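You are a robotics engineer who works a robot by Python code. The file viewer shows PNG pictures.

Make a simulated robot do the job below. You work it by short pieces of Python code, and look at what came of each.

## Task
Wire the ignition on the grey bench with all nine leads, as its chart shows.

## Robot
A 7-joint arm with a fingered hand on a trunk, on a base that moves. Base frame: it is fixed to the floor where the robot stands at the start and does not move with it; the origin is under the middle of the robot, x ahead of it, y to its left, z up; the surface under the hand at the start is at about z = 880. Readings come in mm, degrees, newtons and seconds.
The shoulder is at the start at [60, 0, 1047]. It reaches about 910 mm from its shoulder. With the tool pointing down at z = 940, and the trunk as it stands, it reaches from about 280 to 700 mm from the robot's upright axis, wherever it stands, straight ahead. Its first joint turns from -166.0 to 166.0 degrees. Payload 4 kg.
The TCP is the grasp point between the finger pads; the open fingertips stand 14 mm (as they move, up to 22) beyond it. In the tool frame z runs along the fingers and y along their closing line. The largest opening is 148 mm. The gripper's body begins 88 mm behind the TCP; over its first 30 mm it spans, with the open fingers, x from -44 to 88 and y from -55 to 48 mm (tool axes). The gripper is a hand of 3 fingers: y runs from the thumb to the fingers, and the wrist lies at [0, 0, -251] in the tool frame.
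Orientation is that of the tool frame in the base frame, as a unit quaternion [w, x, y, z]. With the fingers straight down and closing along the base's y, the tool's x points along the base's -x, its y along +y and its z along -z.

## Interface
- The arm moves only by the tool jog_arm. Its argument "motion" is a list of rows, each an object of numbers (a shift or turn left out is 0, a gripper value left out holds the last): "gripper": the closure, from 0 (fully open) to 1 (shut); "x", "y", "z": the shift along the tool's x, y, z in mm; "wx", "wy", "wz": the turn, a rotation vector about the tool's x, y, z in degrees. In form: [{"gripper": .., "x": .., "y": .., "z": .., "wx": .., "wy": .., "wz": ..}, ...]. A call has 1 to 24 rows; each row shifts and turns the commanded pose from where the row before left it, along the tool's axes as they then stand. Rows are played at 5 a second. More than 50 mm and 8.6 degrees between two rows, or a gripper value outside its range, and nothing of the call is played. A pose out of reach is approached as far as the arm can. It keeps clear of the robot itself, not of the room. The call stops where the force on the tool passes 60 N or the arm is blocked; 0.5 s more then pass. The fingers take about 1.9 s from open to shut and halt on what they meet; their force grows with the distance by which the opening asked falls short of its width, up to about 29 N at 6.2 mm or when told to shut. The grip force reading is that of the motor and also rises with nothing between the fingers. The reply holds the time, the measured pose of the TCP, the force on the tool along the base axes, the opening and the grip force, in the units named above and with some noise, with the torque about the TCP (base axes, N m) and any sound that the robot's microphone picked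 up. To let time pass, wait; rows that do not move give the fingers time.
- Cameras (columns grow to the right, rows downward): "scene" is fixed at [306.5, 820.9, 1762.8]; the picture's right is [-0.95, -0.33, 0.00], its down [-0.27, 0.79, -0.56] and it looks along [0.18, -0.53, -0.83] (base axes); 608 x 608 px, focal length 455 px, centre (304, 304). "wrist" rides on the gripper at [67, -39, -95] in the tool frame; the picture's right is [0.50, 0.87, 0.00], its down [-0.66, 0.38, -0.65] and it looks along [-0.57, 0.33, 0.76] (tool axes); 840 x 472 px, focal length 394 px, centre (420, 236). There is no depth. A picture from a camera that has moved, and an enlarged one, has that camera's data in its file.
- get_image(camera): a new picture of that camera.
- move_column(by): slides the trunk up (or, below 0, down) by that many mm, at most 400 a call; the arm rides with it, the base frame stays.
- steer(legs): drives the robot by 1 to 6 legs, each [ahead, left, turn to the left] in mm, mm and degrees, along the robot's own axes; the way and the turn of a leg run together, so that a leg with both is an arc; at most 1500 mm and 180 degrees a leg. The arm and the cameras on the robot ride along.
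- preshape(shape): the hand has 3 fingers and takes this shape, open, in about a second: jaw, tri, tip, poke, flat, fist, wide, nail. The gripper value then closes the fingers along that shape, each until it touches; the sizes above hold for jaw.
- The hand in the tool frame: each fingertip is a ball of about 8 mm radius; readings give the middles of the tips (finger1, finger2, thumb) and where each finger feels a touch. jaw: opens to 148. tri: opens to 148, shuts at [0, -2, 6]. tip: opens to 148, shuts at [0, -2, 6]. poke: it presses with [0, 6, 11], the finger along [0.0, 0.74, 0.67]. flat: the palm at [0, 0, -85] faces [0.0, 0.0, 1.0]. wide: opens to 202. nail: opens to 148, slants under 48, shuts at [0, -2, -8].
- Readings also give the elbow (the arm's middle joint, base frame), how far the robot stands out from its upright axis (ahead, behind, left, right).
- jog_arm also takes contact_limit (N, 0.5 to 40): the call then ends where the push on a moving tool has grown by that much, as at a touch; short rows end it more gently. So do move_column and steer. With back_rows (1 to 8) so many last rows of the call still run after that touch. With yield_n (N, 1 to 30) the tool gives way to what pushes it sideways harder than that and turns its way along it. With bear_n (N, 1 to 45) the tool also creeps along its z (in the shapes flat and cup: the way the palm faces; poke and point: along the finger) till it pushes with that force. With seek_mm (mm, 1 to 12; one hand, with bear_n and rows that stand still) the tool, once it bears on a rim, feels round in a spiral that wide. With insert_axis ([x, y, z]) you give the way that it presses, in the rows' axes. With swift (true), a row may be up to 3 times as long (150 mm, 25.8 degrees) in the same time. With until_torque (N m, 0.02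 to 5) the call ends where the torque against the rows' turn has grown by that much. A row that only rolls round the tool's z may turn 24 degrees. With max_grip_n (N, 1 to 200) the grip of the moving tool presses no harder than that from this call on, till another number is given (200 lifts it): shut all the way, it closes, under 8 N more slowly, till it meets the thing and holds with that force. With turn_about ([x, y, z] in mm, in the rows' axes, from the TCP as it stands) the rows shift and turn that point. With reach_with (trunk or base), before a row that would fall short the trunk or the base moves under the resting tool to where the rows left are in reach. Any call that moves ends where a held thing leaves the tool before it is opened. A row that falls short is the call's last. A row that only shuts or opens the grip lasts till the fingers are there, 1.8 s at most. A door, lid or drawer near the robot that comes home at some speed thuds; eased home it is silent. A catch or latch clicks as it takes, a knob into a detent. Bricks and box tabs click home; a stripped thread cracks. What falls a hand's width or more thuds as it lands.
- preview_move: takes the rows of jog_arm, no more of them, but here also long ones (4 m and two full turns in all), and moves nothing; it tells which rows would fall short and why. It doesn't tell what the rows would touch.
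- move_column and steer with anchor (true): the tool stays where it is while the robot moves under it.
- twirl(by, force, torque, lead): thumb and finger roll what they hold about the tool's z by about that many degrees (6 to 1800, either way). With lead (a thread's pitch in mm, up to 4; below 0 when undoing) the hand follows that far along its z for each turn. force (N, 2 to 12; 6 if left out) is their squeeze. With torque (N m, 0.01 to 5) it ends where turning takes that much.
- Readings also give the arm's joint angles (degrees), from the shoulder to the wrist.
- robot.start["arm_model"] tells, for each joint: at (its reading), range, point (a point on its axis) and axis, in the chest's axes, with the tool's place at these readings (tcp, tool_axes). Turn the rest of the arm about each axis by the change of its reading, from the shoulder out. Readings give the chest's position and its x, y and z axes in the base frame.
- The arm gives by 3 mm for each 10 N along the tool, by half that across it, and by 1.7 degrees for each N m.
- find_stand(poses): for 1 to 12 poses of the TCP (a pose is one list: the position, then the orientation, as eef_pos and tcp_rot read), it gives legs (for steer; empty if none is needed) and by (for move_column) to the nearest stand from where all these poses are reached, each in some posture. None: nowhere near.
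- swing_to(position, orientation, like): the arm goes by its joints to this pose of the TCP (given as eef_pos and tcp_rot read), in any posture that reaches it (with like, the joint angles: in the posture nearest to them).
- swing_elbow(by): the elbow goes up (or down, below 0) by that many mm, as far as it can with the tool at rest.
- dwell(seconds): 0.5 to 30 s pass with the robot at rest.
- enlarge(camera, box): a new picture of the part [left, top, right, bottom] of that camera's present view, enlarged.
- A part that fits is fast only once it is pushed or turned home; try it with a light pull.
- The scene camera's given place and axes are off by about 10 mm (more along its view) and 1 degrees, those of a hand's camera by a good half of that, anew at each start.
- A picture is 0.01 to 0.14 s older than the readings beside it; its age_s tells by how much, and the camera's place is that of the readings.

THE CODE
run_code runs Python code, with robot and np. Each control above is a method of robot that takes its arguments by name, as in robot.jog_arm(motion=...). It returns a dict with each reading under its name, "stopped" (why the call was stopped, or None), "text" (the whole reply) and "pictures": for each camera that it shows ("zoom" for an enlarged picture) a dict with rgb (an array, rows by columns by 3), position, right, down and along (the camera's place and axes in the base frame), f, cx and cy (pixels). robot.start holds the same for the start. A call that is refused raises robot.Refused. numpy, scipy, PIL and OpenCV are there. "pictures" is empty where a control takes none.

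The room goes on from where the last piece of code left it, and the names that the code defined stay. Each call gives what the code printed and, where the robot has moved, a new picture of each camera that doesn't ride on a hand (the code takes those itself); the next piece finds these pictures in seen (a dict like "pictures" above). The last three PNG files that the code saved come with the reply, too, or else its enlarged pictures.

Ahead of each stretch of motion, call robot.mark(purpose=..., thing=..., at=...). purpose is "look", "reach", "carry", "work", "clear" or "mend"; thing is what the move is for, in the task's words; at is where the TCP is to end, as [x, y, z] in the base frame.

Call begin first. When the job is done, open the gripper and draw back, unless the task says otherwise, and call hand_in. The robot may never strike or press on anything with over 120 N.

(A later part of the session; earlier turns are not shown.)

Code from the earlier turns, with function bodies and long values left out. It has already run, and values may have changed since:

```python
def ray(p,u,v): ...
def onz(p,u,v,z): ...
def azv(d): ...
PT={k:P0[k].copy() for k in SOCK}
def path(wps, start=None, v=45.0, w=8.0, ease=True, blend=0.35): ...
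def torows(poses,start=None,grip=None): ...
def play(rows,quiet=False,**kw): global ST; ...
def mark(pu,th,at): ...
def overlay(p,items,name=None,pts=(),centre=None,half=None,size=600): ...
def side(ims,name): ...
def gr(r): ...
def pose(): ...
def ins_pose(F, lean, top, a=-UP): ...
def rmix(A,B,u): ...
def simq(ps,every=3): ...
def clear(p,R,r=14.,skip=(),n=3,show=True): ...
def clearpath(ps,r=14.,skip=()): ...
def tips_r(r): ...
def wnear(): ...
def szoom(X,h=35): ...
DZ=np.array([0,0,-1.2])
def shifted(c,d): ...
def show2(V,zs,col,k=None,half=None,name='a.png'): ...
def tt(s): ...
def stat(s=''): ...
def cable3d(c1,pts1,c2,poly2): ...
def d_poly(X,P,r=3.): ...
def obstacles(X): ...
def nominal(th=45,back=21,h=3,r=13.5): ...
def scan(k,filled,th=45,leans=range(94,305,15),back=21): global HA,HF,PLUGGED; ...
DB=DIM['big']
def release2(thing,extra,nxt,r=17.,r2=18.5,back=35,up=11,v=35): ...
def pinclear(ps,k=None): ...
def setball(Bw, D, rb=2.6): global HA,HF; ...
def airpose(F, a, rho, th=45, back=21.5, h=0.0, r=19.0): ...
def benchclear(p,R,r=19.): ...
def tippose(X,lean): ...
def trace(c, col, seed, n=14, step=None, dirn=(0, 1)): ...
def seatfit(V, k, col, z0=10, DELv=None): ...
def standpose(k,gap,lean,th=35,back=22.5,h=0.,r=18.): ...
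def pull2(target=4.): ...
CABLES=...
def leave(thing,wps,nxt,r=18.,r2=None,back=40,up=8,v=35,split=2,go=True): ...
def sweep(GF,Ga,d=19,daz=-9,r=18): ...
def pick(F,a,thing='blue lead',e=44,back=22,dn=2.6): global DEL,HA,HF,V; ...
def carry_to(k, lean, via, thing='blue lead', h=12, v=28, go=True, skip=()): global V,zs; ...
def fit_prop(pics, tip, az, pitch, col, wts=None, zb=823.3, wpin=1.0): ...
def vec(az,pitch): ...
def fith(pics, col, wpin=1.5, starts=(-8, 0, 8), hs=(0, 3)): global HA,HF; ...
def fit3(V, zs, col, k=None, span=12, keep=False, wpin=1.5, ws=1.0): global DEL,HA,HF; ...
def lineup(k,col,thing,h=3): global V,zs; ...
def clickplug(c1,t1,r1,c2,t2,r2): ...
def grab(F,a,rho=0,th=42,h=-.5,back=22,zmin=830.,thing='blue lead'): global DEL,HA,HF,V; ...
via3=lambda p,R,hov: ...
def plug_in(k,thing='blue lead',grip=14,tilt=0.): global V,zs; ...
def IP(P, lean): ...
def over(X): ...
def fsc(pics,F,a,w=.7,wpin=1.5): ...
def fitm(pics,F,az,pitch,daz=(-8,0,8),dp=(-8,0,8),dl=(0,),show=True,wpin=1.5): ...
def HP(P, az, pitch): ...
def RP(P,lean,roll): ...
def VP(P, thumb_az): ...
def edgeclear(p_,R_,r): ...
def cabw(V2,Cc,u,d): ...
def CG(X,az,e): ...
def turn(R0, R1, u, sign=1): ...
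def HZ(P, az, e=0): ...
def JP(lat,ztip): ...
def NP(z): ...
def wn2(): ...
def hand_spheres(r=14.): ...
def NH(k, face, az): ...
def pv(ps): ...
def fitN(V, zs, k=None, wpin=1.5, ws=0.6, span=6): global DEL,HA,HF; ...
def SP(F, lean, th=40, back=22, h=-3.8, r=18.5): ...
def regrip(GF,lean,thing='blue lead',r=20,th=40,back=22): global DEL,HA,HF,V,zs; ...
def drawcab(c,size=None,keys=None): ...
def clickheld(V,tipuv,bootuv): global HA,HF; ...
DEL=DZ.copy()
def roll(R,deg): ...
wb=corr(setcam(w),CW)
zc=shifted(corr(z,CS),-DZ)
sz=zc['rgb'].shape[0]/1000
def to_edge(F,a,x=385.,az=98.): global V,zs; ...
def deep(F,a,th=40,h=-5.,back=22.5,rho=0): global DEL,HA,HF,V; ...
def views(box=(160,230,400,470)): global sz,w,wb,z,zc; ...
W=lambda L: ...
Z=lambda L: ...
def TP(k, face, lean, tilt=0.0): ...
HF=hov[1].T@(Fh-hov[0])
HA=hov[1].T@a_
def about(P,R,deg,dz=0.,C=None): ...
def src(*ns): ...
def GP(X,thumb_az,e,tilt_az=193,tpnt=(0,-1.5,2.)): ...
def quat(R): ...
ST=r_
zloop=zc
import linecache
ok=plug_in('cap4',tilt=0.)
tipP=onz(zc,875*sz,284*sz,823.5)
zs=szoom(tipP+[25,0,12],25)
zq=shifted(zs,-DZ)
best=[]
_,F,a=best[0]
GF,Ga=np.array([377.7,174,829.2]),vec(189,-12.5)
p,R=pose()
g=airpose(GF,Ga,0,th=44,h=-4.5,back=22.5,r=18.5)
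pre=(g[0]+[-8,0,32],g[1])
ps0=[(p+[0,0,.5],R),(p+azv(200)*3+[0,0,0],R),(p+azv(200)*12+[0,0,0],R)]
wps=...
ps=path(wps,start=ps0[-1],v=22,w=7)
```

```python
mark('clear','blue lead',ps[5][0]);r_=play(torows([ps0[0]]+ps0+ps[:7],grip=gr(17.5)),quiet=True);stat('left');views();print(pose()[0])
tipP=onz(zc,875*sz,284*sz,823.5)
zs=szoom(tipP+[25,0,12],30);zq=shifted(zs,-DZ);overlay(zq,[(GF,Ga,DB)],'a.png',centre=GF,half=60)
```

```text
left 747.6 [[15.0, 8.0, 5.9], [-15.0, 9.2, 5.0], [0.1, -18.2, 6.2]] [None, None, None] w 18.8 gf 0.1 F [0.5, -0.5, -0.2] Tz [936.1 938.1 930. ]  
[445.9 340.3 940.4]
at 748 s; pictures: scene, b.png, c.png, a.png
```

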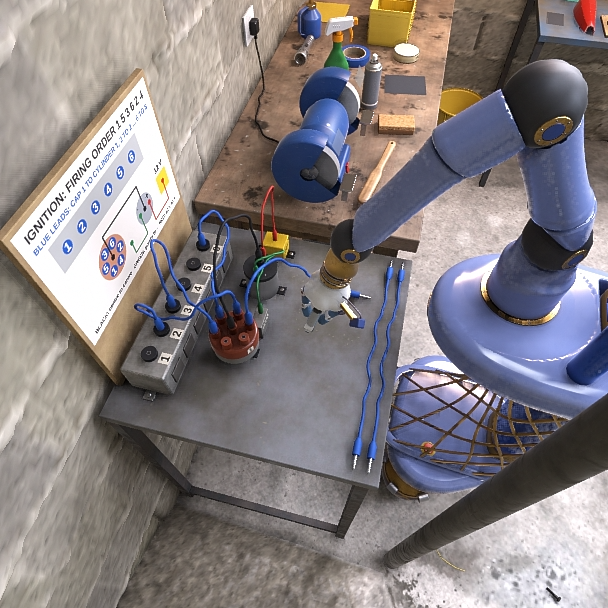

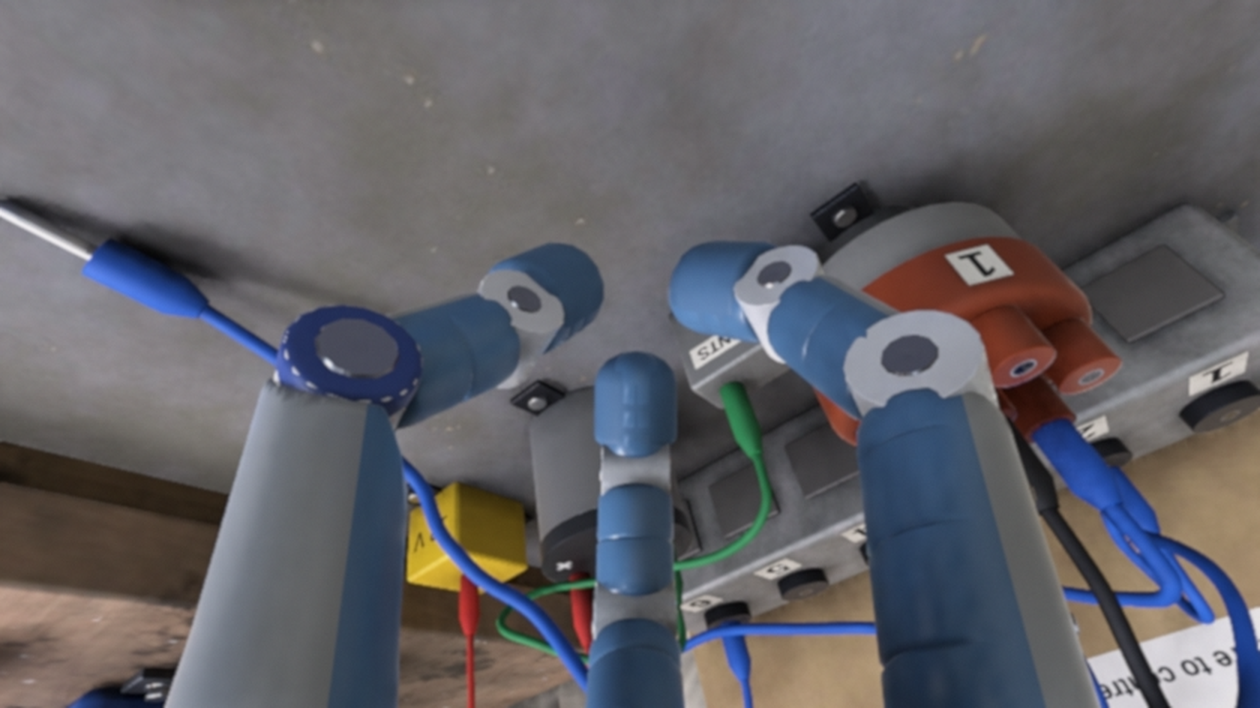

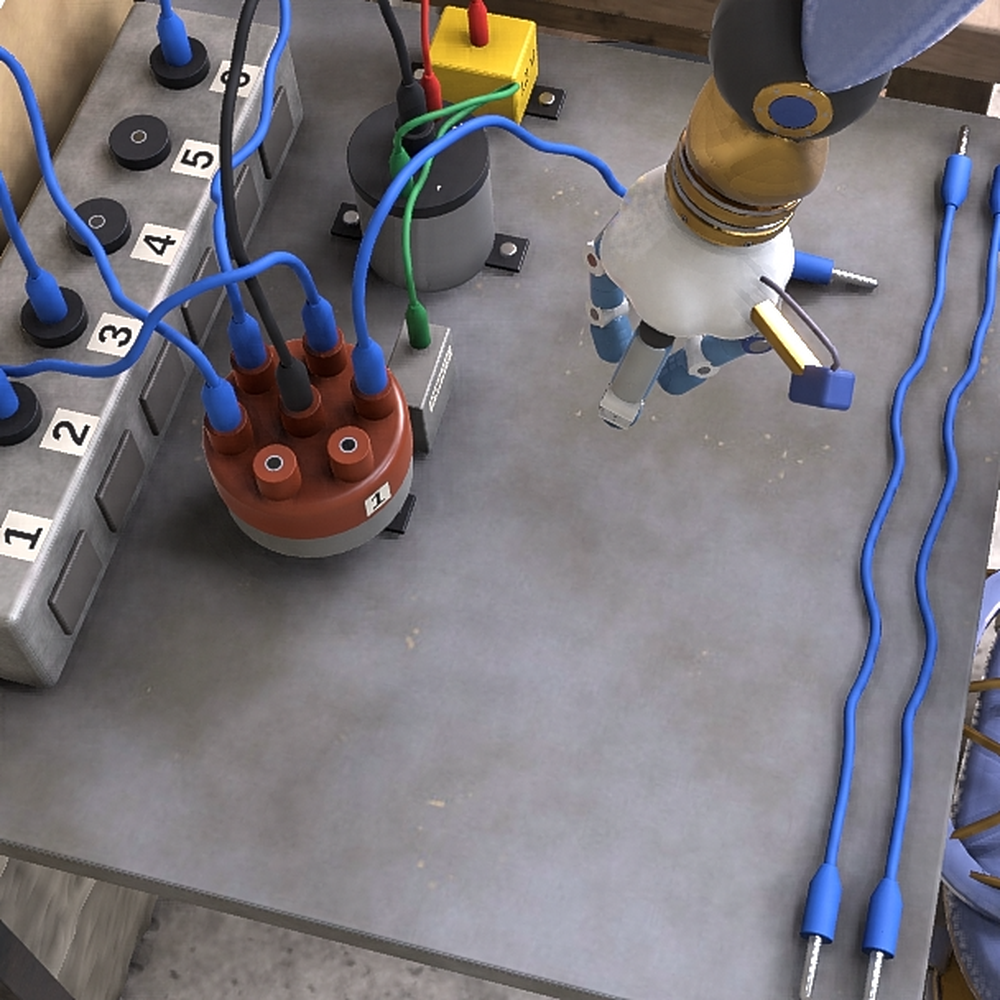

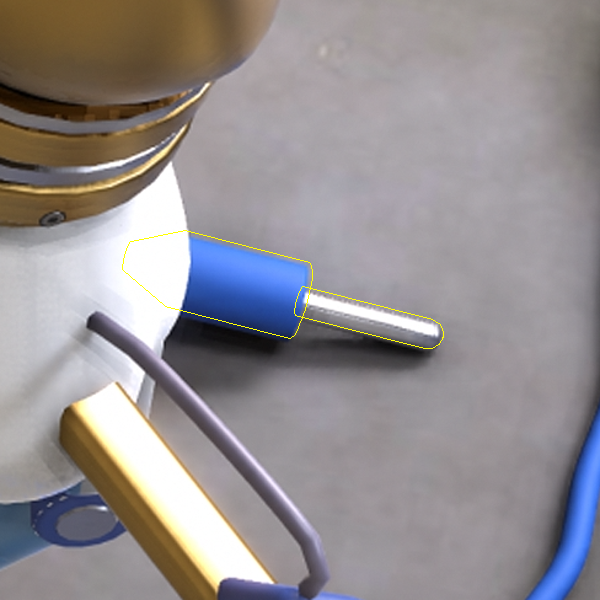

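```python
A=cable3d(wb,W([(408,468),(432,520),(470,570),(525,605),(560,645),(580,678)]),zc,Z([(440,142),(470,125),(500,121),(545,145),(585,155),(610,177),(636,197),(670,222)]))
wb1=wb
ps=path([(np.array([402,285,928.]),rmix(R,g[1],.6)),(pre[0]+[-14,10,25],g[1]),pre],v=22,w=7);clearpath(ps,18.5);t=pv(ps);print(t)
if 'every row' in t:
    mark('reach','blue lead (free end, for cylinder 4)',g[0]);r_=play(torows(ps,grip=gr(18.5)),quiet=True);stat('pre')
    V=wnear();zs=szoom(GF,30);zq=shifted(zs,-DZ);views()
    F,a=fit_prop([V,zq],tipP,189,-12,'blue');side([overlay(q,[(F,a,DB)],centre=F,half=45) for q in(V,zq)],'a.png')
```

```text
[523.7 164.2 857.3] 0.0
[504.2 206.2 908.8] 0.0
[522.6 207.7 926.2] 0.1
[544.5 216.3 939.4] 0.1
[553.  225.3 956.7] 0.1
[546.5 237.9 972.5] 0.0
clearance [66, 64, 64, 62, 60, 59, 55, 50, 42, 31, 26]
[(26.2, 'cable blue4', 'f2-tip'), (55.6, 'cable red', 'wrist'), (60.2, 'cable black', 'wrist')]
every row is in reach
pre 750.3 [[16.4, 8.5, 6.0], [-15.7, 9.9, 6.1], [0.1, -19.2, 6.1]] [None, None, None] w 20.8 gf 0.1 F [-0.5, -0.3, -0.4] Tz [863.5 862.6 878.7]  
blue face [378.8 175.6 829.9] az 191.0 pitch -14.0 scores [2.71, 2.65, 2.48]
at 750 s; pictures: scene, b.png, c.png, a.png
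```

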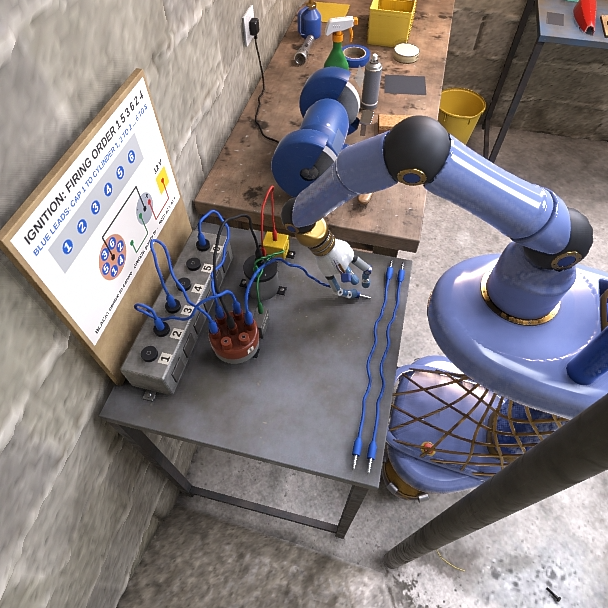

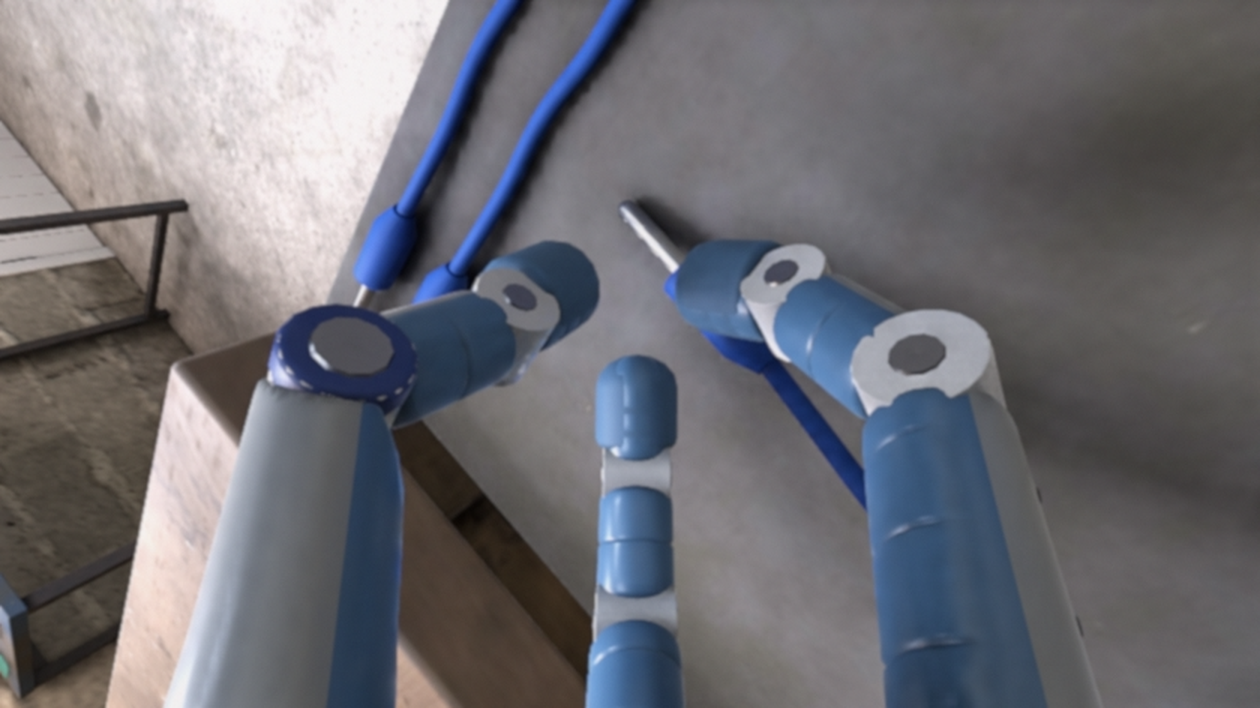

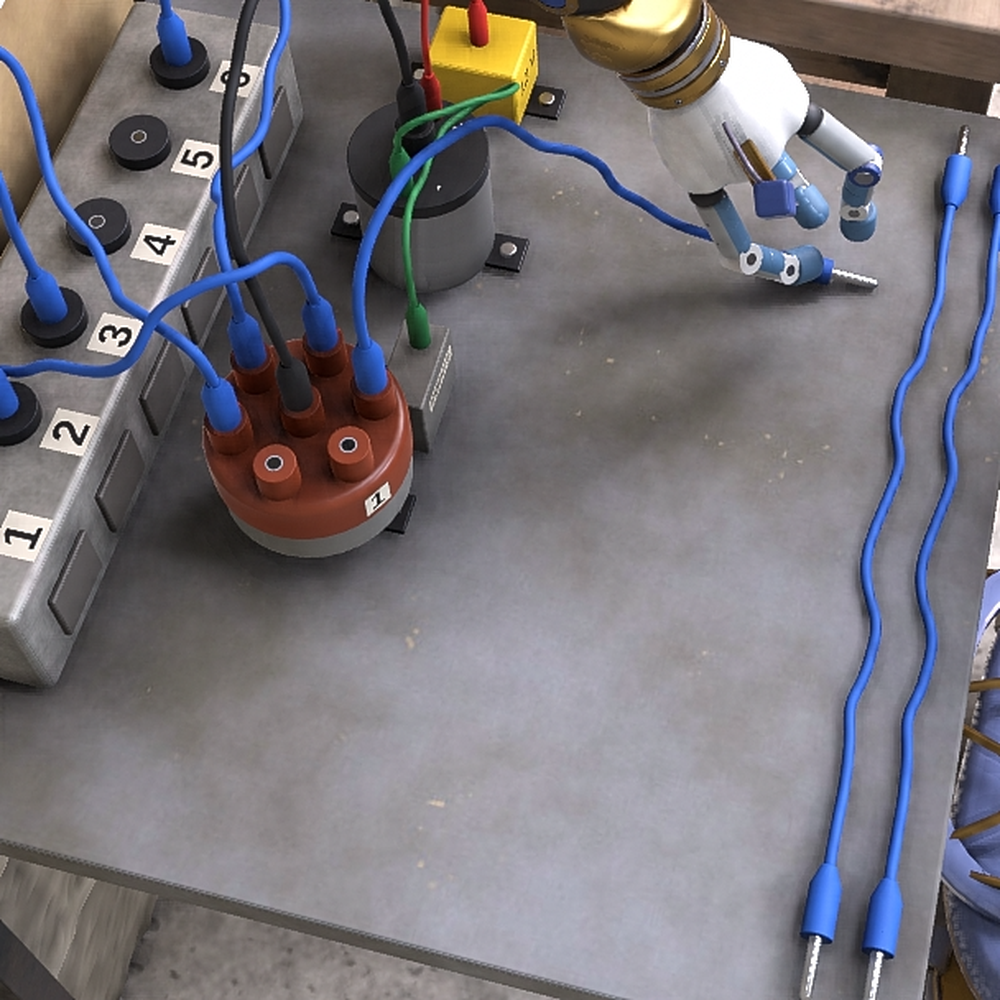

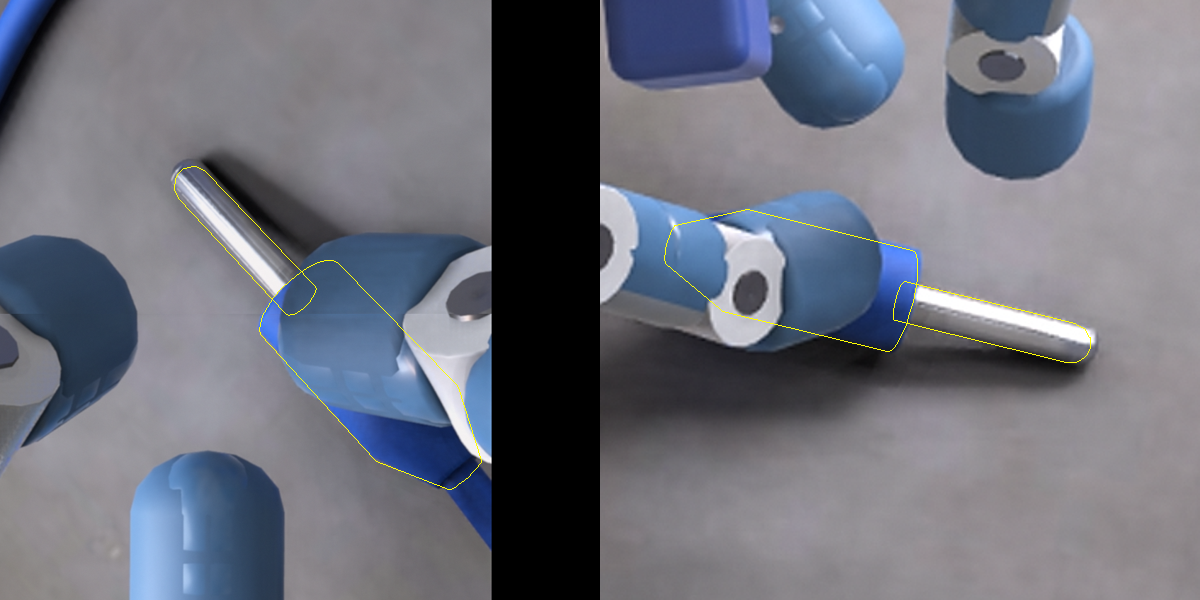

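```python
GF,Ga=F+a*.8,a.copy();g=airpose(GF,Ga,0,th=43,h=-4.8,back=22.5,r=18.5);print((g[0]+np.array(ST['fingertips'])@g[1].T)[:,2].round(1))
ps=path([(g[0]+[-4,0,16],g[1])],v=10,w=4);play(torows(ps),quiet=True)
h_=deep(GF,Ga,th=43,h=-4.8,back=22.5)
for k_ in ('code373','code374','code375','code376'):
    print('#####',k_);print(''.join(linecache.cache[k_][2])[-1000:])
```

```text
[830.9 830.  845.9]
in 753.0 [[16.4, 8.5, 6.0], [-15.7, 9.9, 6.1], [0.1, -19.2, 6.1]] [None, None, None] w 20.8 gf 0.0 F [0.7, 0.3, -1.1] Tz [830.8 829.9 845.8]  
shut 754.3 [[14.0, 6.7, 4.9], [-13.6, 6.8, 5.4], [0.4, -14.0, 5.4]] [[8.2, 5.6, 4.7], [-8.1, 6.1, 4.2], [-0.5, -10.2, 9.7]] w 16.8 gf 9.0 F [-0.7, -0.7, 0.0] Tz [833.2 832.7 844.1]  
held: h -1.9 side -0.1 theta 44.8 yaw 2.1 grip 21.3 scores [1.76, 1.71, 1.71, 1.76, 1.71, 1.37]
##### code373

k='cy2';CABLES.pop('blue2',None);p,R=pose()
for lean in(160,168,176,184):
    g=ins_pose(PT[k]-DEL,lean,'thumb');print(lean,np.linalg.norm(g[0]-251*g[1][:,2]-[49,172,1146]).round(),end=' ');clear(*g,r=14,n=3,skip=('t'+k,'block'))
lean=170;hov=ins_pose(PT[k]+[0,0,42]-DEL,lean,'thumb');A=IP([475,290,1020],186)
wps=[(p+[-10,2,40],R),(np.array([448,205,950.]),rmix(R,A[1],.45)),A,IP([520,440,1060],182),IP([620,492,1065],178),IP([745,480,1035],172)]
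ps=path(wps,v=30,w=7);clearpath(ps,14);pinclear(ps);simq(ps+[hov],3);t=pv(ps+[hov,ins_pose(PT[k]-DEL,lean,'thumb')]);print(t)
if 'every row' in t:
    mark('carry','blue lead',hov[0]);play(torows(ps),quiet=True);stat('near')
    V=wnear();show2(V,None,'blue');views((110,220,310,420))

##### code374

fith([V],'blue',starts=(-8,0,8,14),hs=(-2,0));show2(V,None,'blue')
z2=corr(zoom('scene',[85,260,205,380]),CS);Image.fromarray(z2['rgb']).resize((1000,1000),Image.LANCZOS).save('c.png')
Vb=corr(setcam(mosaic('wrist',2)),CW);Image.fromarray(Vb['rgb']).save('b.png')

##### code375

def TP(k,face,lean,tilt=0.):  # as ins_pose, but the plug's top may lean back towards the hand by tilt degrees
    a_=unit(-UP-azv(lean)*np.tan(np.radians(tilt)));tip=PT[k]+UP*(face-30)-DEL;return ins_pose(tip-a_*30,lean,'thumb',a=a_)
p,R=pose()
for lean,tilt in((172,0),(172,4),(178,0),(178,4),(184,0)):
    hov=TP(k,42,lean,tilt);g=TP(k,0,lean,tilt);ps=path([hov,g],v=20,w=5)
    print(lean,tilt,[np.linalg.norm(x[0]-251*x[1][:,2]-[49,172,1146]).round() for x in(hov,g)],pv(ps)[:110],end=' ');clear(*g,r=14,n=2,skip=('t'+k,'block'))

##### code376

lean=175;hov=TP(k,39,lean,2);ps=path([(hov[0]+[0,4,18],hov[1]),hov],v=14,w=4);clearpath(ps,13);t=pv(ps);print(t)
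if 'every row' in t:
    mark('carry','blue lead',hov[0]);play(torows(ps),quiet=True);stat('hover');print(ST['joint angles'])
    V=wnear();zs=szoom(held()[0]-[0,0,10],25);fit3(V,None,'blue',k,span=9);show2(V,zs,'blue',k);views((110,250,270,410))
at 754 s; pictures: scene, a.png
```

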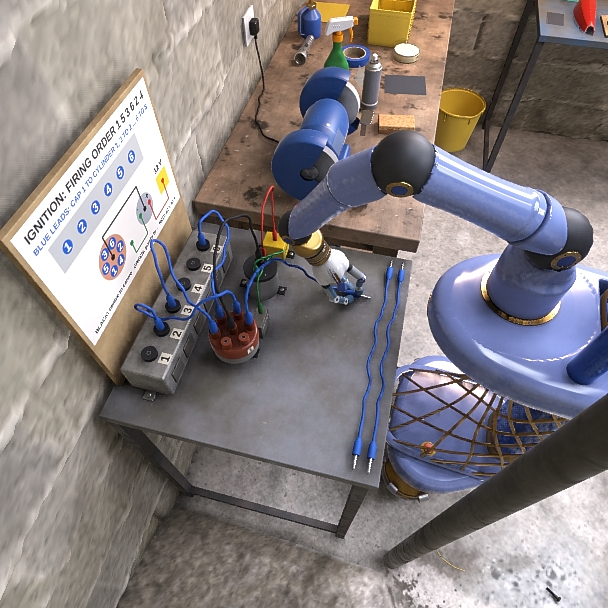

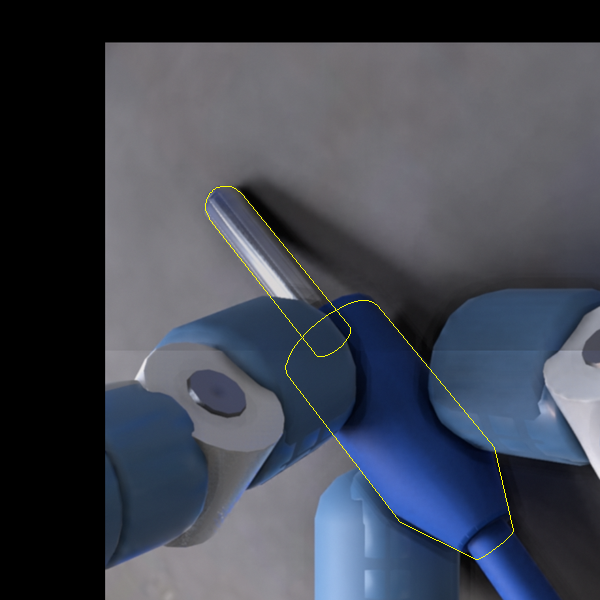

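```python
k='cy4';CABLES.pop('blue4',None);p,R=pose()
CABLES['blue3']=[[642,425,962],[649,424,988],[668,412,985],[700,392,972],[722,368,972],[750,345,985],[770,325,1015],[783,325,1050],[785,345,1060],[772,372,1025],[763,388,985],[761,390,955]]
drawcab(zloop,1000,keys=('blue3','black','blue2','blue6')).save('c.png')
HF0,HA0=HF.copy(),HA.copy();Mt=np.array(ST['fingertips'])[:2].mean(0)
for th_ in(44,32):
    HA=np.array([0.04,-np.sin(np.radians(th_)),np.cos(np.radians(th_))]);HF=HF0-HA0*21.5+HA*21.5
    for lean in(180,195,205,215,225,235):
        g=ins_pose(PT[k]-DEL,lean,'thumb');print(th_,lean,np.linalg.norm(g[0]-251*g[1][:,2]-[49,172,1146]).round(),end=' ');clear(*g,r=14,n=4,skip=('t'+k,'block'))
HF,HA=HF0,HA0
```

```text
44 180 558.0 [(-9.3, 'cable blue6', 'thumb-prox'), (-7.9, 'cable black', 'wrist'), (-0.4, 'cable blue3', 'cam'), (0.0, 'plug cap6', 'cam')]
44 195 553.0 [(-10.5, 'cable black', 'wrist'), (-6.7, 'cable blue6', 'cam'), (-6.4, 'cable blue3', 'f1-mid'), (-2.9, 'cable blue2', 'cam')]
44 205 559.0 [(-30.8, 'cable black', 'wrist'), (-10.7, 'cable blue3', 'f1-mid'), (-10.3, 'cable blue6', 'thumb-prox'), (5.3, 'cable blue2', 'cam')]
44 215 571.0 [(-33.1, 'cable black', 'wrist'), (-5.6, 'cable blue3', 'f1-mid'), (-4.1, 'cable blue6', 'thumb-prox'), (25.8, 'tcy5', 'thumb-tip')]
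44 225 590.0 [(-7.8, 'cable black', 'wrist'), (1.6, 'cable blue3', 'f1-mid'), (5.6, 'cable blue6', 'thumb-prox'), (20.1, 'tcy5', 'thumb-mid')]
44 235 613.0 [(8.1, 'cable blue3', 'f1-mid'), (13.3, 'tcy5', 'thumb-mid'), (16.5, 'cable blue6', 'thumb-prox'), (19.2, 'cable black', 'wrist')]
32 180 597.0 [(-35.5, 'cable black', 'wrist'), (-6.1, 'cable blue6', 'thumb-prox'), (0.7, 'cable blue3', 'cam'), (13.5, 'cable blue2', 'cam')]
32 195 594.0 [(-33.4, 'cable black', 'wrist'), (-9.7, 'cable blue6', 'thumb-prox'), (-0.5, 'cable blue3', 'f1-prox'), (6.5, 'cable blue2', 'cam')]
32 205 598.0 [(-26.4, 'cable black', 'wrist'), (-6.5, 'cable blue3', 'f1-mid'), (-4.0, 'cable blue6', 'thumb-prox'), (11.1, 'cable blue2', 'cam')]
32 215 607.0 [(-11.9, 'cable blue3', 'f1-mid'), (-10.0, 'cable black', 'wrist'), (3.6, 'cable blue6', 'thumb-prox'), (24.3, 'plug cy3', 'f1-tip')]
32 225 620.0 [(-6.0, 'cable blue3', 'f1-mid'), (9.5, 'cable black', 'wrist'), (12.6, 'cable blue6', 'thumb-prox'), (23.5, 'tcy5', 'thumb-tip')]
32 235 638.0 [(1.1, 'cable blue3', 'f1-mid'), (19.0, 'tcy5', 'thumb-tip'), (22.7, 'cable blue6', 'thumb-prox'), (29.6, 'cable black', 'wrist')]
at 754 s; pictures: c.png
```

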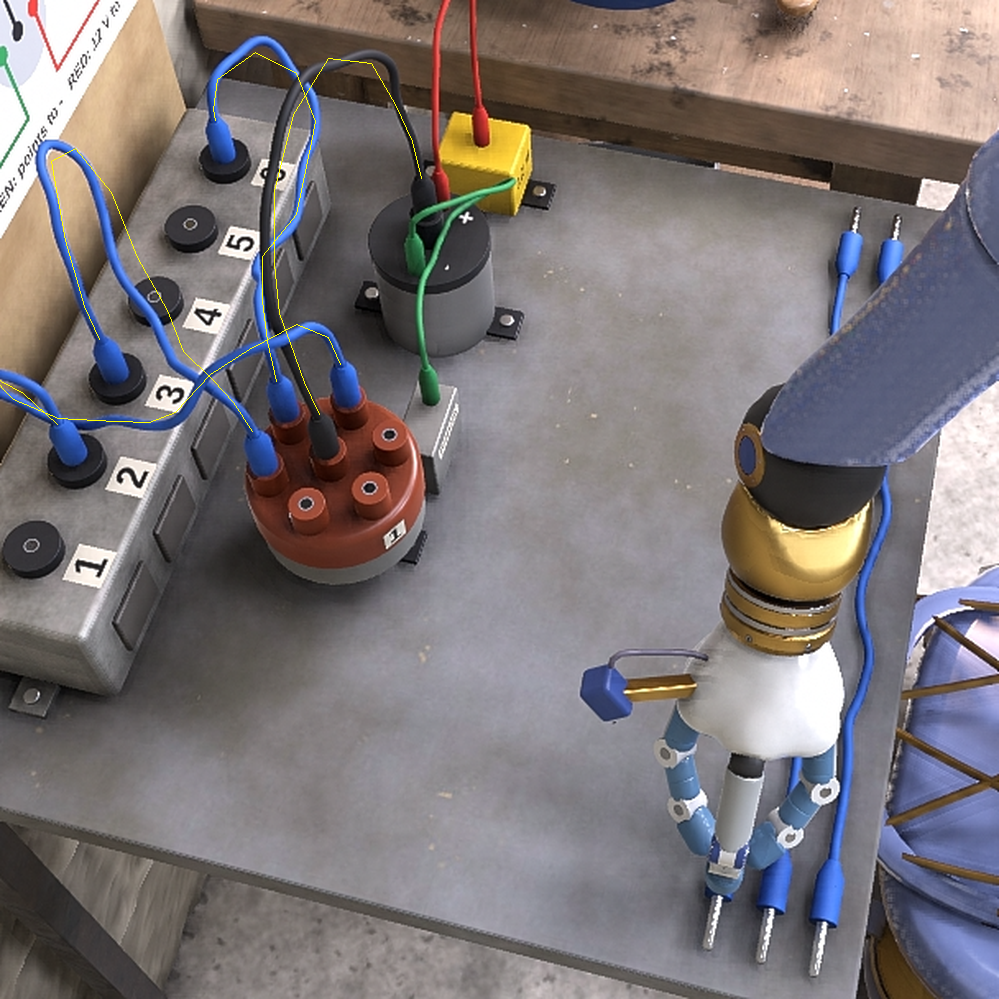

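```python
b=np.array(CABLES['black'],float);b[:,0]+=(b[:,2]-965)/157*2;b[:,2]+=(b[:,2]-965)/157*4;CABLES['black']=b.round().tolist()
G0=lambda X,ta,e,tz=193:GP(X,ta,e,tz,(0,0,0))
p,R=pose();lean=232
wps=[(p+[-6,0,40],R),G0([432,190,975],208,72,20),G0([515,225,1105],232,86,40),G0([625,265,1184],244,82,215),G0([712,285,1165],238,68,225),G0([738,292,1090],233,60,232)]
ps=path(wps,v=30,w=7);clearpath(ps,14);pinclear(ps);simq(ps,2);hov=ins_pose(PT[k]+[0,0,42]-DEL,lean,'thumb');t=pv(ps+[hov,ins_pose(PT[k]-DEL,lean,'thumb')]);print(t)
print([int(np.linalg.norm(p_+R_@(HF-HA*37)-[578,383,962])) for p_,R_ in ps])
```

```text
clearance [51, 62, 75, 85, 82, 87, 92, 85, 82, 71, 64, 54, 43, 38, 39, 39, 42, 55, 56, 45, 23, 13]
[(13.3, 'cable black', 'cam'), (48.8, 'cable blue3', 'f2-tip'), (77.4, 'board', 'f2-mid')]
pin clearance [165, 165, 165, 156, 142, 130, 122, 121, 125, 124, 106, 86, 67, 50, 35, 20, 27, 52, 73, 70, 57, 51]
[395.  178.1 855.8] [-20.  54. -21.  98.  13.  64. -19.] 0.0 elbow [ 329.1  257.5 1316.5] wrist [ 529.7  203.7 1066. ] cam [401.2 247.3 956.8]
[404.8 182.1 912.3] [-21.  44. -22. 102.  10.  65. -22.] 0.0 elbow [ 294.8  253.3 1364.8] wrist [ 519.7  210.4 1133.7] cam [ 396.4  246.8 1016.2]
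[429.2 189.5 966.5] [-22.  34. -22. 104.   7.  63. -29.] 0.0 elbow [ 255.6  242.  1405.6] wrist [ 508.8  217.2 1202.9] cam [ 396.9  243.  1071.9]
[ 458.8  201.3 1016.9] [-22.  29. -20. 100.   5.  65. -36.] 0.0 elbow [ 231.4  232.8 1425.3] wrist [ 512.1  225.8 1261. ] cam [ 409.3  242.3 1121.4]
[ 490.2  214.5 1066.2] [-21.  26. -19.  94.   5.  69. -43.] 0.0 elbow [ 218.6  225.9 1434.7] wrist [ 520.9  233.1 1314.6] cam [ 427.3  241.6 1167.9]
[ 526.6  229.  1110.3] [-20.  26. -17.  85.   6.  73. -50.] 0.0 elbow [ 219.7  221.9 1434.8] wrist [ 536.2  237.8 1361. ] cam [ 453.4  241.9 1207.8]
[ 571.5  245.6 1145.6] [-17.  29. -15.  73.   8.  77. -56.] 0.0 elbow [ 238.8  221.  1422.8] wrist [ 562.5  241.8 1396.4] cam [ 490.7  246.2 1237.8]
[ 618.9  262.3 1175.9] [-14.  35. -13.  57.  11.  81. -60.] 0.0 elbow [ 268.5  218.7 1400.2] wrist [ 592.1  243.2 1424.7] cam [ 531.8  251.2 1261.5]
[ 673.8  276.2 1173.4] [-10.  43. -10.  45.  17.  80. -59.] 0.0 elbow [ 302.7  209.5 1367.6] wrist [ 624.1  229.3 1414.9] cam [ 579.1  257.9 1249.1]
[ 718.1  286.7 1145.9] [ -6.  49.  -7.  41.  23.  74. -58.] 0.0 elbow [ 326.2  198.6 1339.2] wrist [ 649.3  211.8 1375.5] cam [ 617.5  264.6 1212.5]
[ 735.1  291.2 1098.5] [ -4.  51.  -4.  47.  28.  64. -60.] 0.0 elbow [ 334.   189.2 1328.5] wrist [ 659.1  195.8 1317.8] cam [ 632.5  267.3 1161.2]
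[ 738.  292. 1090.] [ -4.  52.  -4.  48.  29.  63. -61.] 0.0 elbow [ 335.9  187.3 1325.6] wrist [ 660.7  193.1 1307.4] cam [ 635.1  267.8 1152.1]
every row is in reach
[283, 272, 255, 240, 228, 217, 209, 205, 205, 208, 213, 219, 227, 239, 251, 258, 262, 266, 260, 246, 237, 234]
at 754 s; pictures: scene
```

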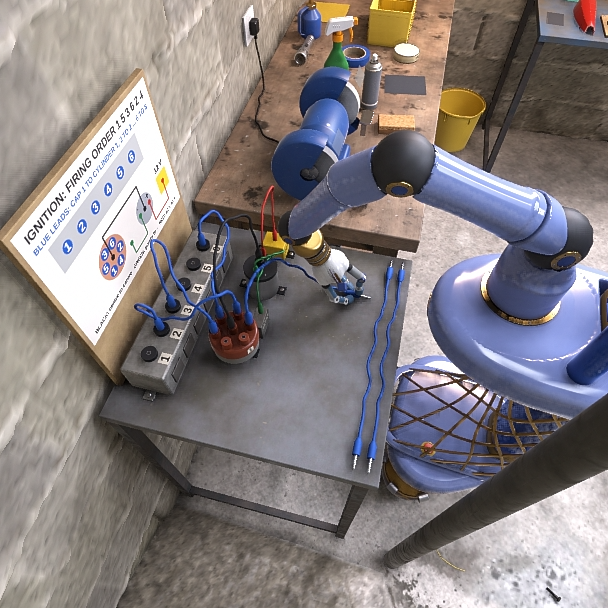

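```python
wps=[(p+[-6,0,40],R),G0([432,190,975],208,72,20),G0([515,225,1105],232,86,40),G0([625,265,1184],246,82,205),G0([725,278,1160],252,68,195),G0([768,280,1080],252,68,198),G0([772,283,1030],246,66,210)]
ps=path(wps,v=30,w=7);clearpath(ps,14);pinclear(ps);simq(ps[14:],1)
hov=ins_pose(PT[k]+[0,0,42]-DEL,236,'thumb');ps2=path([hov],start=ps[-1],v=12,w=4);clearpath(ps2,14,skip=('cable blue3',));t=pv(ps+ps2+[ins_pose(PT[k]-DEL,236,'thumb')]);print(t)
for q_ in ps[-6:]: clear(*q_,14)
print([int(np.linalg.norm(p_-251*R_[:,2]-[49,172,1146])) for p_,R_ in ps])
```

```text
clearance [51, 62, 74, 86, 82, 86, 92, 86, 84, 73, 66, 57, 45, 39, 37, 38, 37, 44, 53, 52, 37, 18, 4, -4, -4]
[(-4.2, 'cable black', 'cam'), (20.9, 'cable blue3', 'f1-tip'), (46.7, 'board', 'f2-mid')]
pin clearance [165, 165, 165, 158, 143, 131, 123, 121, 125, 127, 111, 91, 72, 55, 41, 27, 30, 54, 79, 88, 68, 51, 44, 41, 41]
[ 610.9  259.4 1171.9] [-15.  34. -13.  61.   9.  80. -60.] 0.0 elbow [ 260.2  221.4 1406.7] wrist [ 584.1  249.  1421.2] cam [ 523.9  249.5 1257.8]
[ 636.1  265.6 1178. ] [-14.  37. -12.  55.  10.  80. -63.] 0.0 elbow [ 274.2  221.3 1394.7] wrist [ 596.8  251.  1425.4] cam [ 545.3  250.8 1259. ]
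[ 663.5  270.  1174.8] [-14.  40. -11.  51.  10.  77. -65.] 0.0 elbow [ 286.5  221.5 1382.8] wrist [ 608.5  252.4 1419. ] cam [ 568.1  251.3 1249.6]
[ 691.7  273.7 1168. ] [-13.  43. -11.  48.  11.  73. -67.] 0.0 elbow [ 298.3  221.5 1370.3] wrist [ 620.   253.3 1407.7] cam [ 592.   251.4 1235.7]
[ 717.2  276.8 1157.6] [-12.  46. -10.  45.  11.  70. -69.] 0.0 elbow [ 310.7  221.1 1355.7] wrist [ 632.4  253.5 1392.7] cam [ 614.4  251.4 1219.4]
[ 736.1  278.5 1138.5] [-11.  49. -10.  42.  12.  68. -70.] 0.0 elbow [ 323.9  220.5 1338.2] wrist [ 645.9  252.9 1371.4] cam [ 632.2  251.4 1197.7]
[ 750.2  279.2 1113.1] [-11.  54.  -9.  38.  12.  67. -70.] 0.0 elbow [ 337.8  219.7 1316.8] wrist [ 660.2  252.1 1345.8] cam [ 646.4  251.5 1172.2]
[ 763.6  279.9 1087.2] [-10.  59.  -9.  33.  13.  67. -70.] 0.0 elbow [ 351.6  218.  1291.2] wrist [ 674.1  250.8 1319.8] cam [ 659.9  251.7 1146.2]
[ 769.7  281.3 1059.1] [ -9.  61.  -8.  34.  15.  64. -69.] 0.0 elbow [ 357.   213.9 1280.8] wrist [ 680.9  243.  1290.7] cam [ 665.6  253.1 1117.5]
[ 771.3  282.5 1038.7] [ -8.  61.  -6.  37.  16.  61. -69.] 0.0 elbow [ 358.6  209.8 1278.1] wrist [ 682.8  235.2 1268.8] cam [ 666.8  254.5 1096.4]
[ 772.  283. 1030.] [ -7.  61.  -6.  38.  17.  59. -69.] 0.0 elbow [ 359.6  207.9 1276.4] wrist [ 683.6  232.  1259.3] cam [ 667.3  255.1 1087.4]
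clearance [-3, 0, 4, 8, 12, 16, 21, 25, 26]
[(-3.4, 'cable black', 'cam'), (46.6, 'board', 'f2-mid'), (73.0, 'cable blue6', 'thumb-mid')]
every row is in reach
[(51.6, 'cable black', 'f1-mid'), (82.5, 'board', 'f2-mid'), (93.2, 'cable blue3', 'f2-tip')]
[(36.7, 'cable black', 'cam'), (66.5, 'cable blue3', 'f1-tip'), (68.4, 'board', 'f2-mid')]
[(18.4, 'cable black', 'cam'), (42.3, 'cable blue3', 'f1-tip'), (54.9, 'board', 'f2-mid')]
[(3.6, 'cable black', 'cam'), (27.7, 'cable blue3', 'f1-tip'), (48.5, 'board', 'f2-mid')]
[(-4.2, 'cable black', 'cam'), (20.9, 'cable blue3', 'f1-tip'), (46.7, 'board', 'f2-mid')]
[(-3.7, 'cable black', 'cam'), (18.1, 'cable blue3', 'f1-tip'), (45.9, 'board', 'f2-mid')]
[488, 480, 472, 467, 465, 469, 478, 489, 502, 516, 532, 549, 568, 588, 606, 619, 627, 633, 638, 643, 648, 653, 652, 648, 647]
at 754 s; pictures: scene
```

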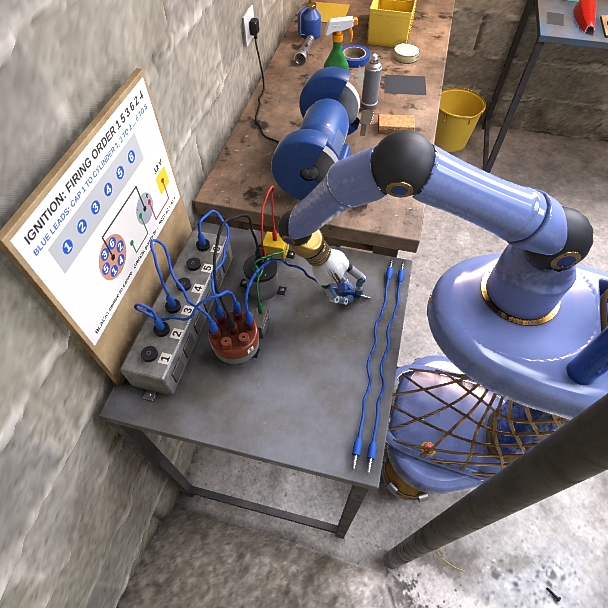

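```python
for ta,x_,e_ in((262,780,68),(270,778,69),(262,790,66),(275,785,67)):
    print(ta,x_,e_,[(int(clear(*G0([x_,283,z_],ta,e_,200),14,show=False)),int(np.linalg.norm(G0([x_,283,z_],ta,e_,200)[0]-251*G0([x_,283,z_],ta,e_,200)[1][:,2]-[49,172,1146]))) for z_ in(1090,1060,1030,1005)])
```

```text
262 780 68 [(36, 671), (23, 663), (13, 657), (14, 653)]
270 778 69 [(38, 673), (26, 666), (19, 660), (17, 656)]
262 790 66 [(32, 672), (19, 665), (14, 659), (13, 655)]
275 785 67 [(37, 671), (25, 664), (20, 658), (17, 654)]
at 754 s; pictures: none, as the robot has not moved
```

```python
wps=[(p+[-6,0,40],R),G0([432,190,975],210,72,20),G0([515,225,1105],234,86,40),G0([625,265,1184],250,82,205),G0([725,278,1160],260,68,197),G0([775,281,1078],264,67,200),G0([778,283,1025],262,67,205)]
ps=path(wps,v=30,w=7);clearpath(ps,14);pinclear(ps);t=pv(ps);print(t)
if 'every row' in t:
    mark('carry','blue lead (to cylinder 4)',hov[0]);play(torows(ps),quiet=True);stat('near');print(ST['joint angles'],pose()[0])
    V=wnear();show2(V,None,'blue');views((120,170,320,370))
```

```text
clearance [51, 62, 74, 85, 81, 86, 91, 86, 82, 71, 64, 55, 43, 38, 37, 37, 38, 44, 50, 48, 42, 32, 20, 14, 12]
[(12.4, 'cable black', 'cam'), (19.4, 'cable blue3', 'f1-tip'), (42.8, 'board', 'f2-mid')]
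pin clearance [165, 165, 164, 157, 142, 130, 123, 121, 125, 126, 109, 89, 69, 52, 38, 26, 36, 61, 84, 82, 63, 47, 44, 44, 45]
every row is in reach
near 760.3 [[12.5, 6.7, 4.3], [-12.4, 7.4, 5.0], [-0.5, -13.1, 4.0]] [[7.1, 5.0, 3.8], [-7.5, 5.7, 4.1], [0.0, -7.2, 7.5]] w 16.3 gf 8.9 F [0.3, -0.6, -0.5] Tz [1018.6 1026.5 1019.2]  
[-7.1, 63.4, -2.5, 34.5, 11.1, 60.5, -81.7] [ 777.1  283.2 1025.4]
at 760 s; pictures: scene, a.png, b.png, c.png
```

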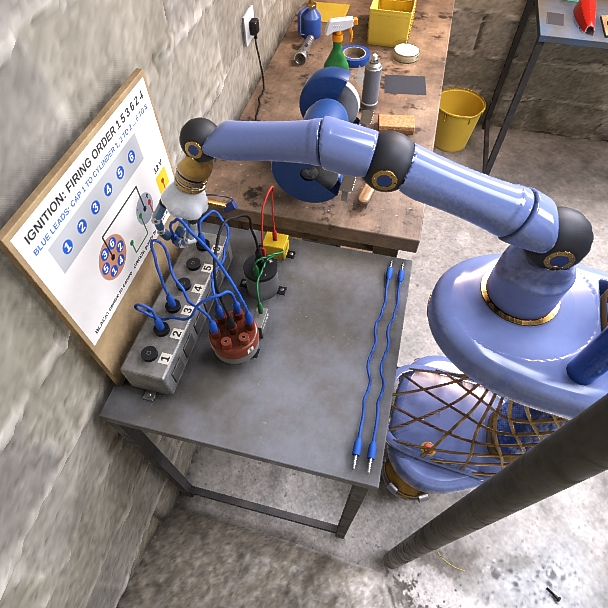

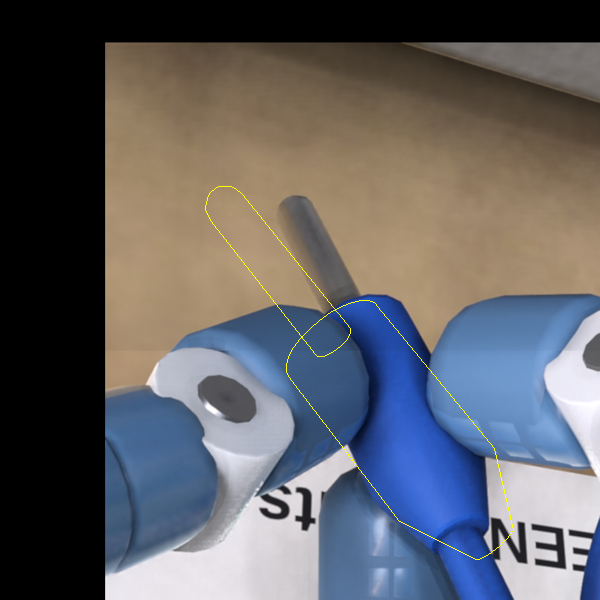

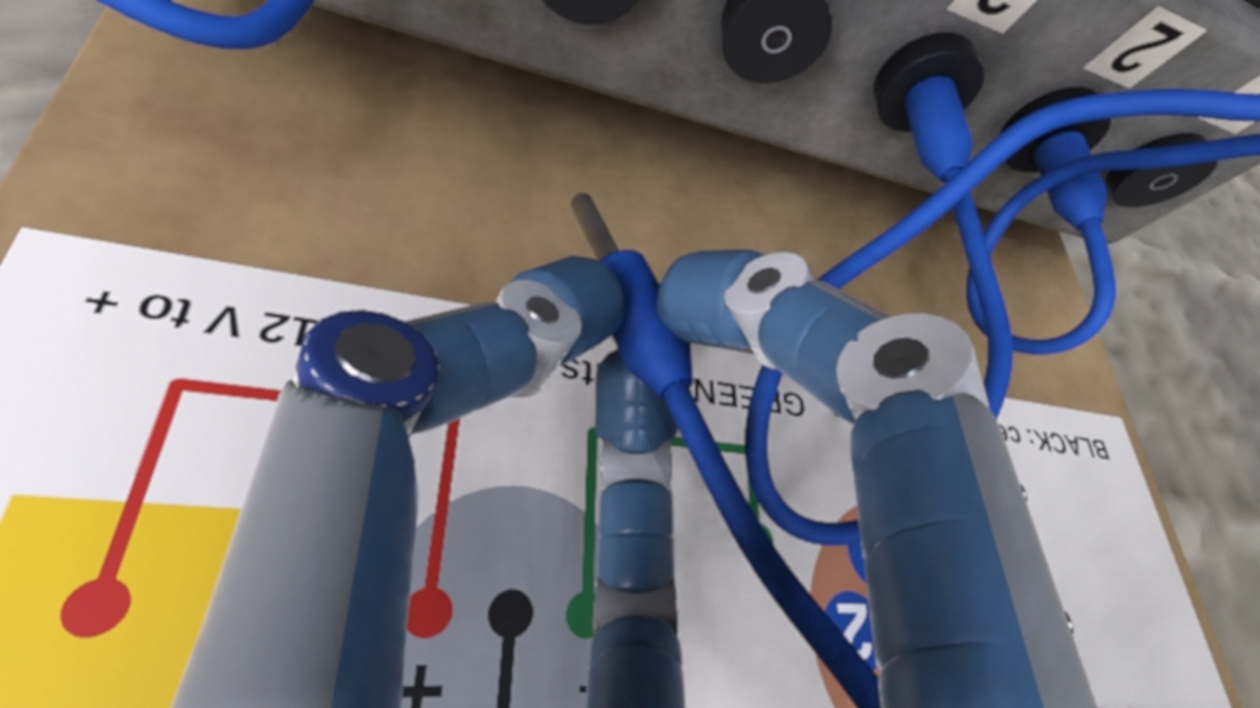

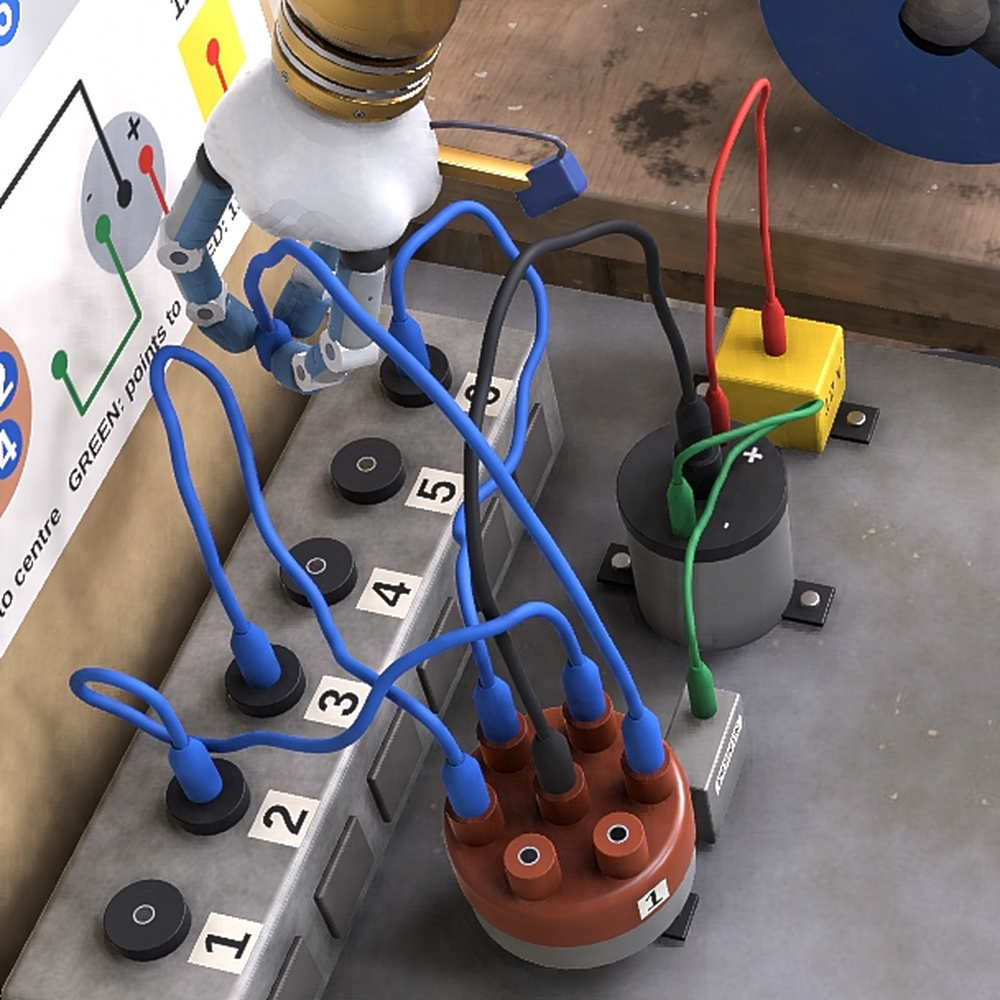

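```python
fith([V],'blue',starts=(0,8,14,20),hs=(-2,0));show2(V,None,'blue')
print('lower leg');A=cable3d(wb,W([(1255,107),(1150,102),(1060,120),(990,160),(930,213),(835,278),(767,378),(758,440),(775,505),(820,532),(855,533)]),zc,Z([(445,745),(405,700),(345,662),(322,610),(270,535),(250,470),(228,395),(200,362),(175,353),(160,365)]))
print('upper leg');B=cable3d(wb,W([(962,200),(985,280),(1000,350),(995,400)]),zc,Z([(243,628),(215,560),(185,485),(163,420),(160,370)]))
print('own');C=cable3d(wb,W([(680,395),(710,460),(760,550),(820,630),(865,690)]),zc,Z([(268,322),(255,295),(255,268),(280,246),(305,260),(345,305),(420,375)]))
```

```text
held: h -3.3 side 0.3 theta 27.1 yaw 1.7 grip 23.3 scores [1.9, 1.92, 1.91, 1.91, 1.92, 1.91, 1.91, 0.73]
lower leg
[700.4 402.2 975.5] 0.1
[712.3 390.  967.4] 0.2
[725.1 377.6 965.6] 0.3
[738.9 368.2 970.5] 0.3
[753.2 359.2 981. ] 0.3
[770.3 338.7 997. ] 0.3
[ 782.1  322.2 1024.1] 0.1
[ 788.2  322.2 1038.6] 0.2
[ 795.4  330.7 1053. ] 0.0
[ 784.7  334.8 1060.9] 0.0
[ 775.8  336.8 1062.4] 0.2
upper leg
[760.7 388.7 959.8] 0.3
[760.8 387.8 989.7] 0.2
[ 761.8  385.9 1012.7] 0.2
[ 764.7  382.7 1026.6] 0.1
own
[ 746.7  276.7 1049.1] 0.2
[ 770.8  296.5 1051.4] 0.1
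[ 766.   303.1 1069.1] 0.2
[ 740.6  293.3 1082.8] 0.0
[ 755.2  313.4 1091.4] 0.0
at 760 s; pictures: a.png
```

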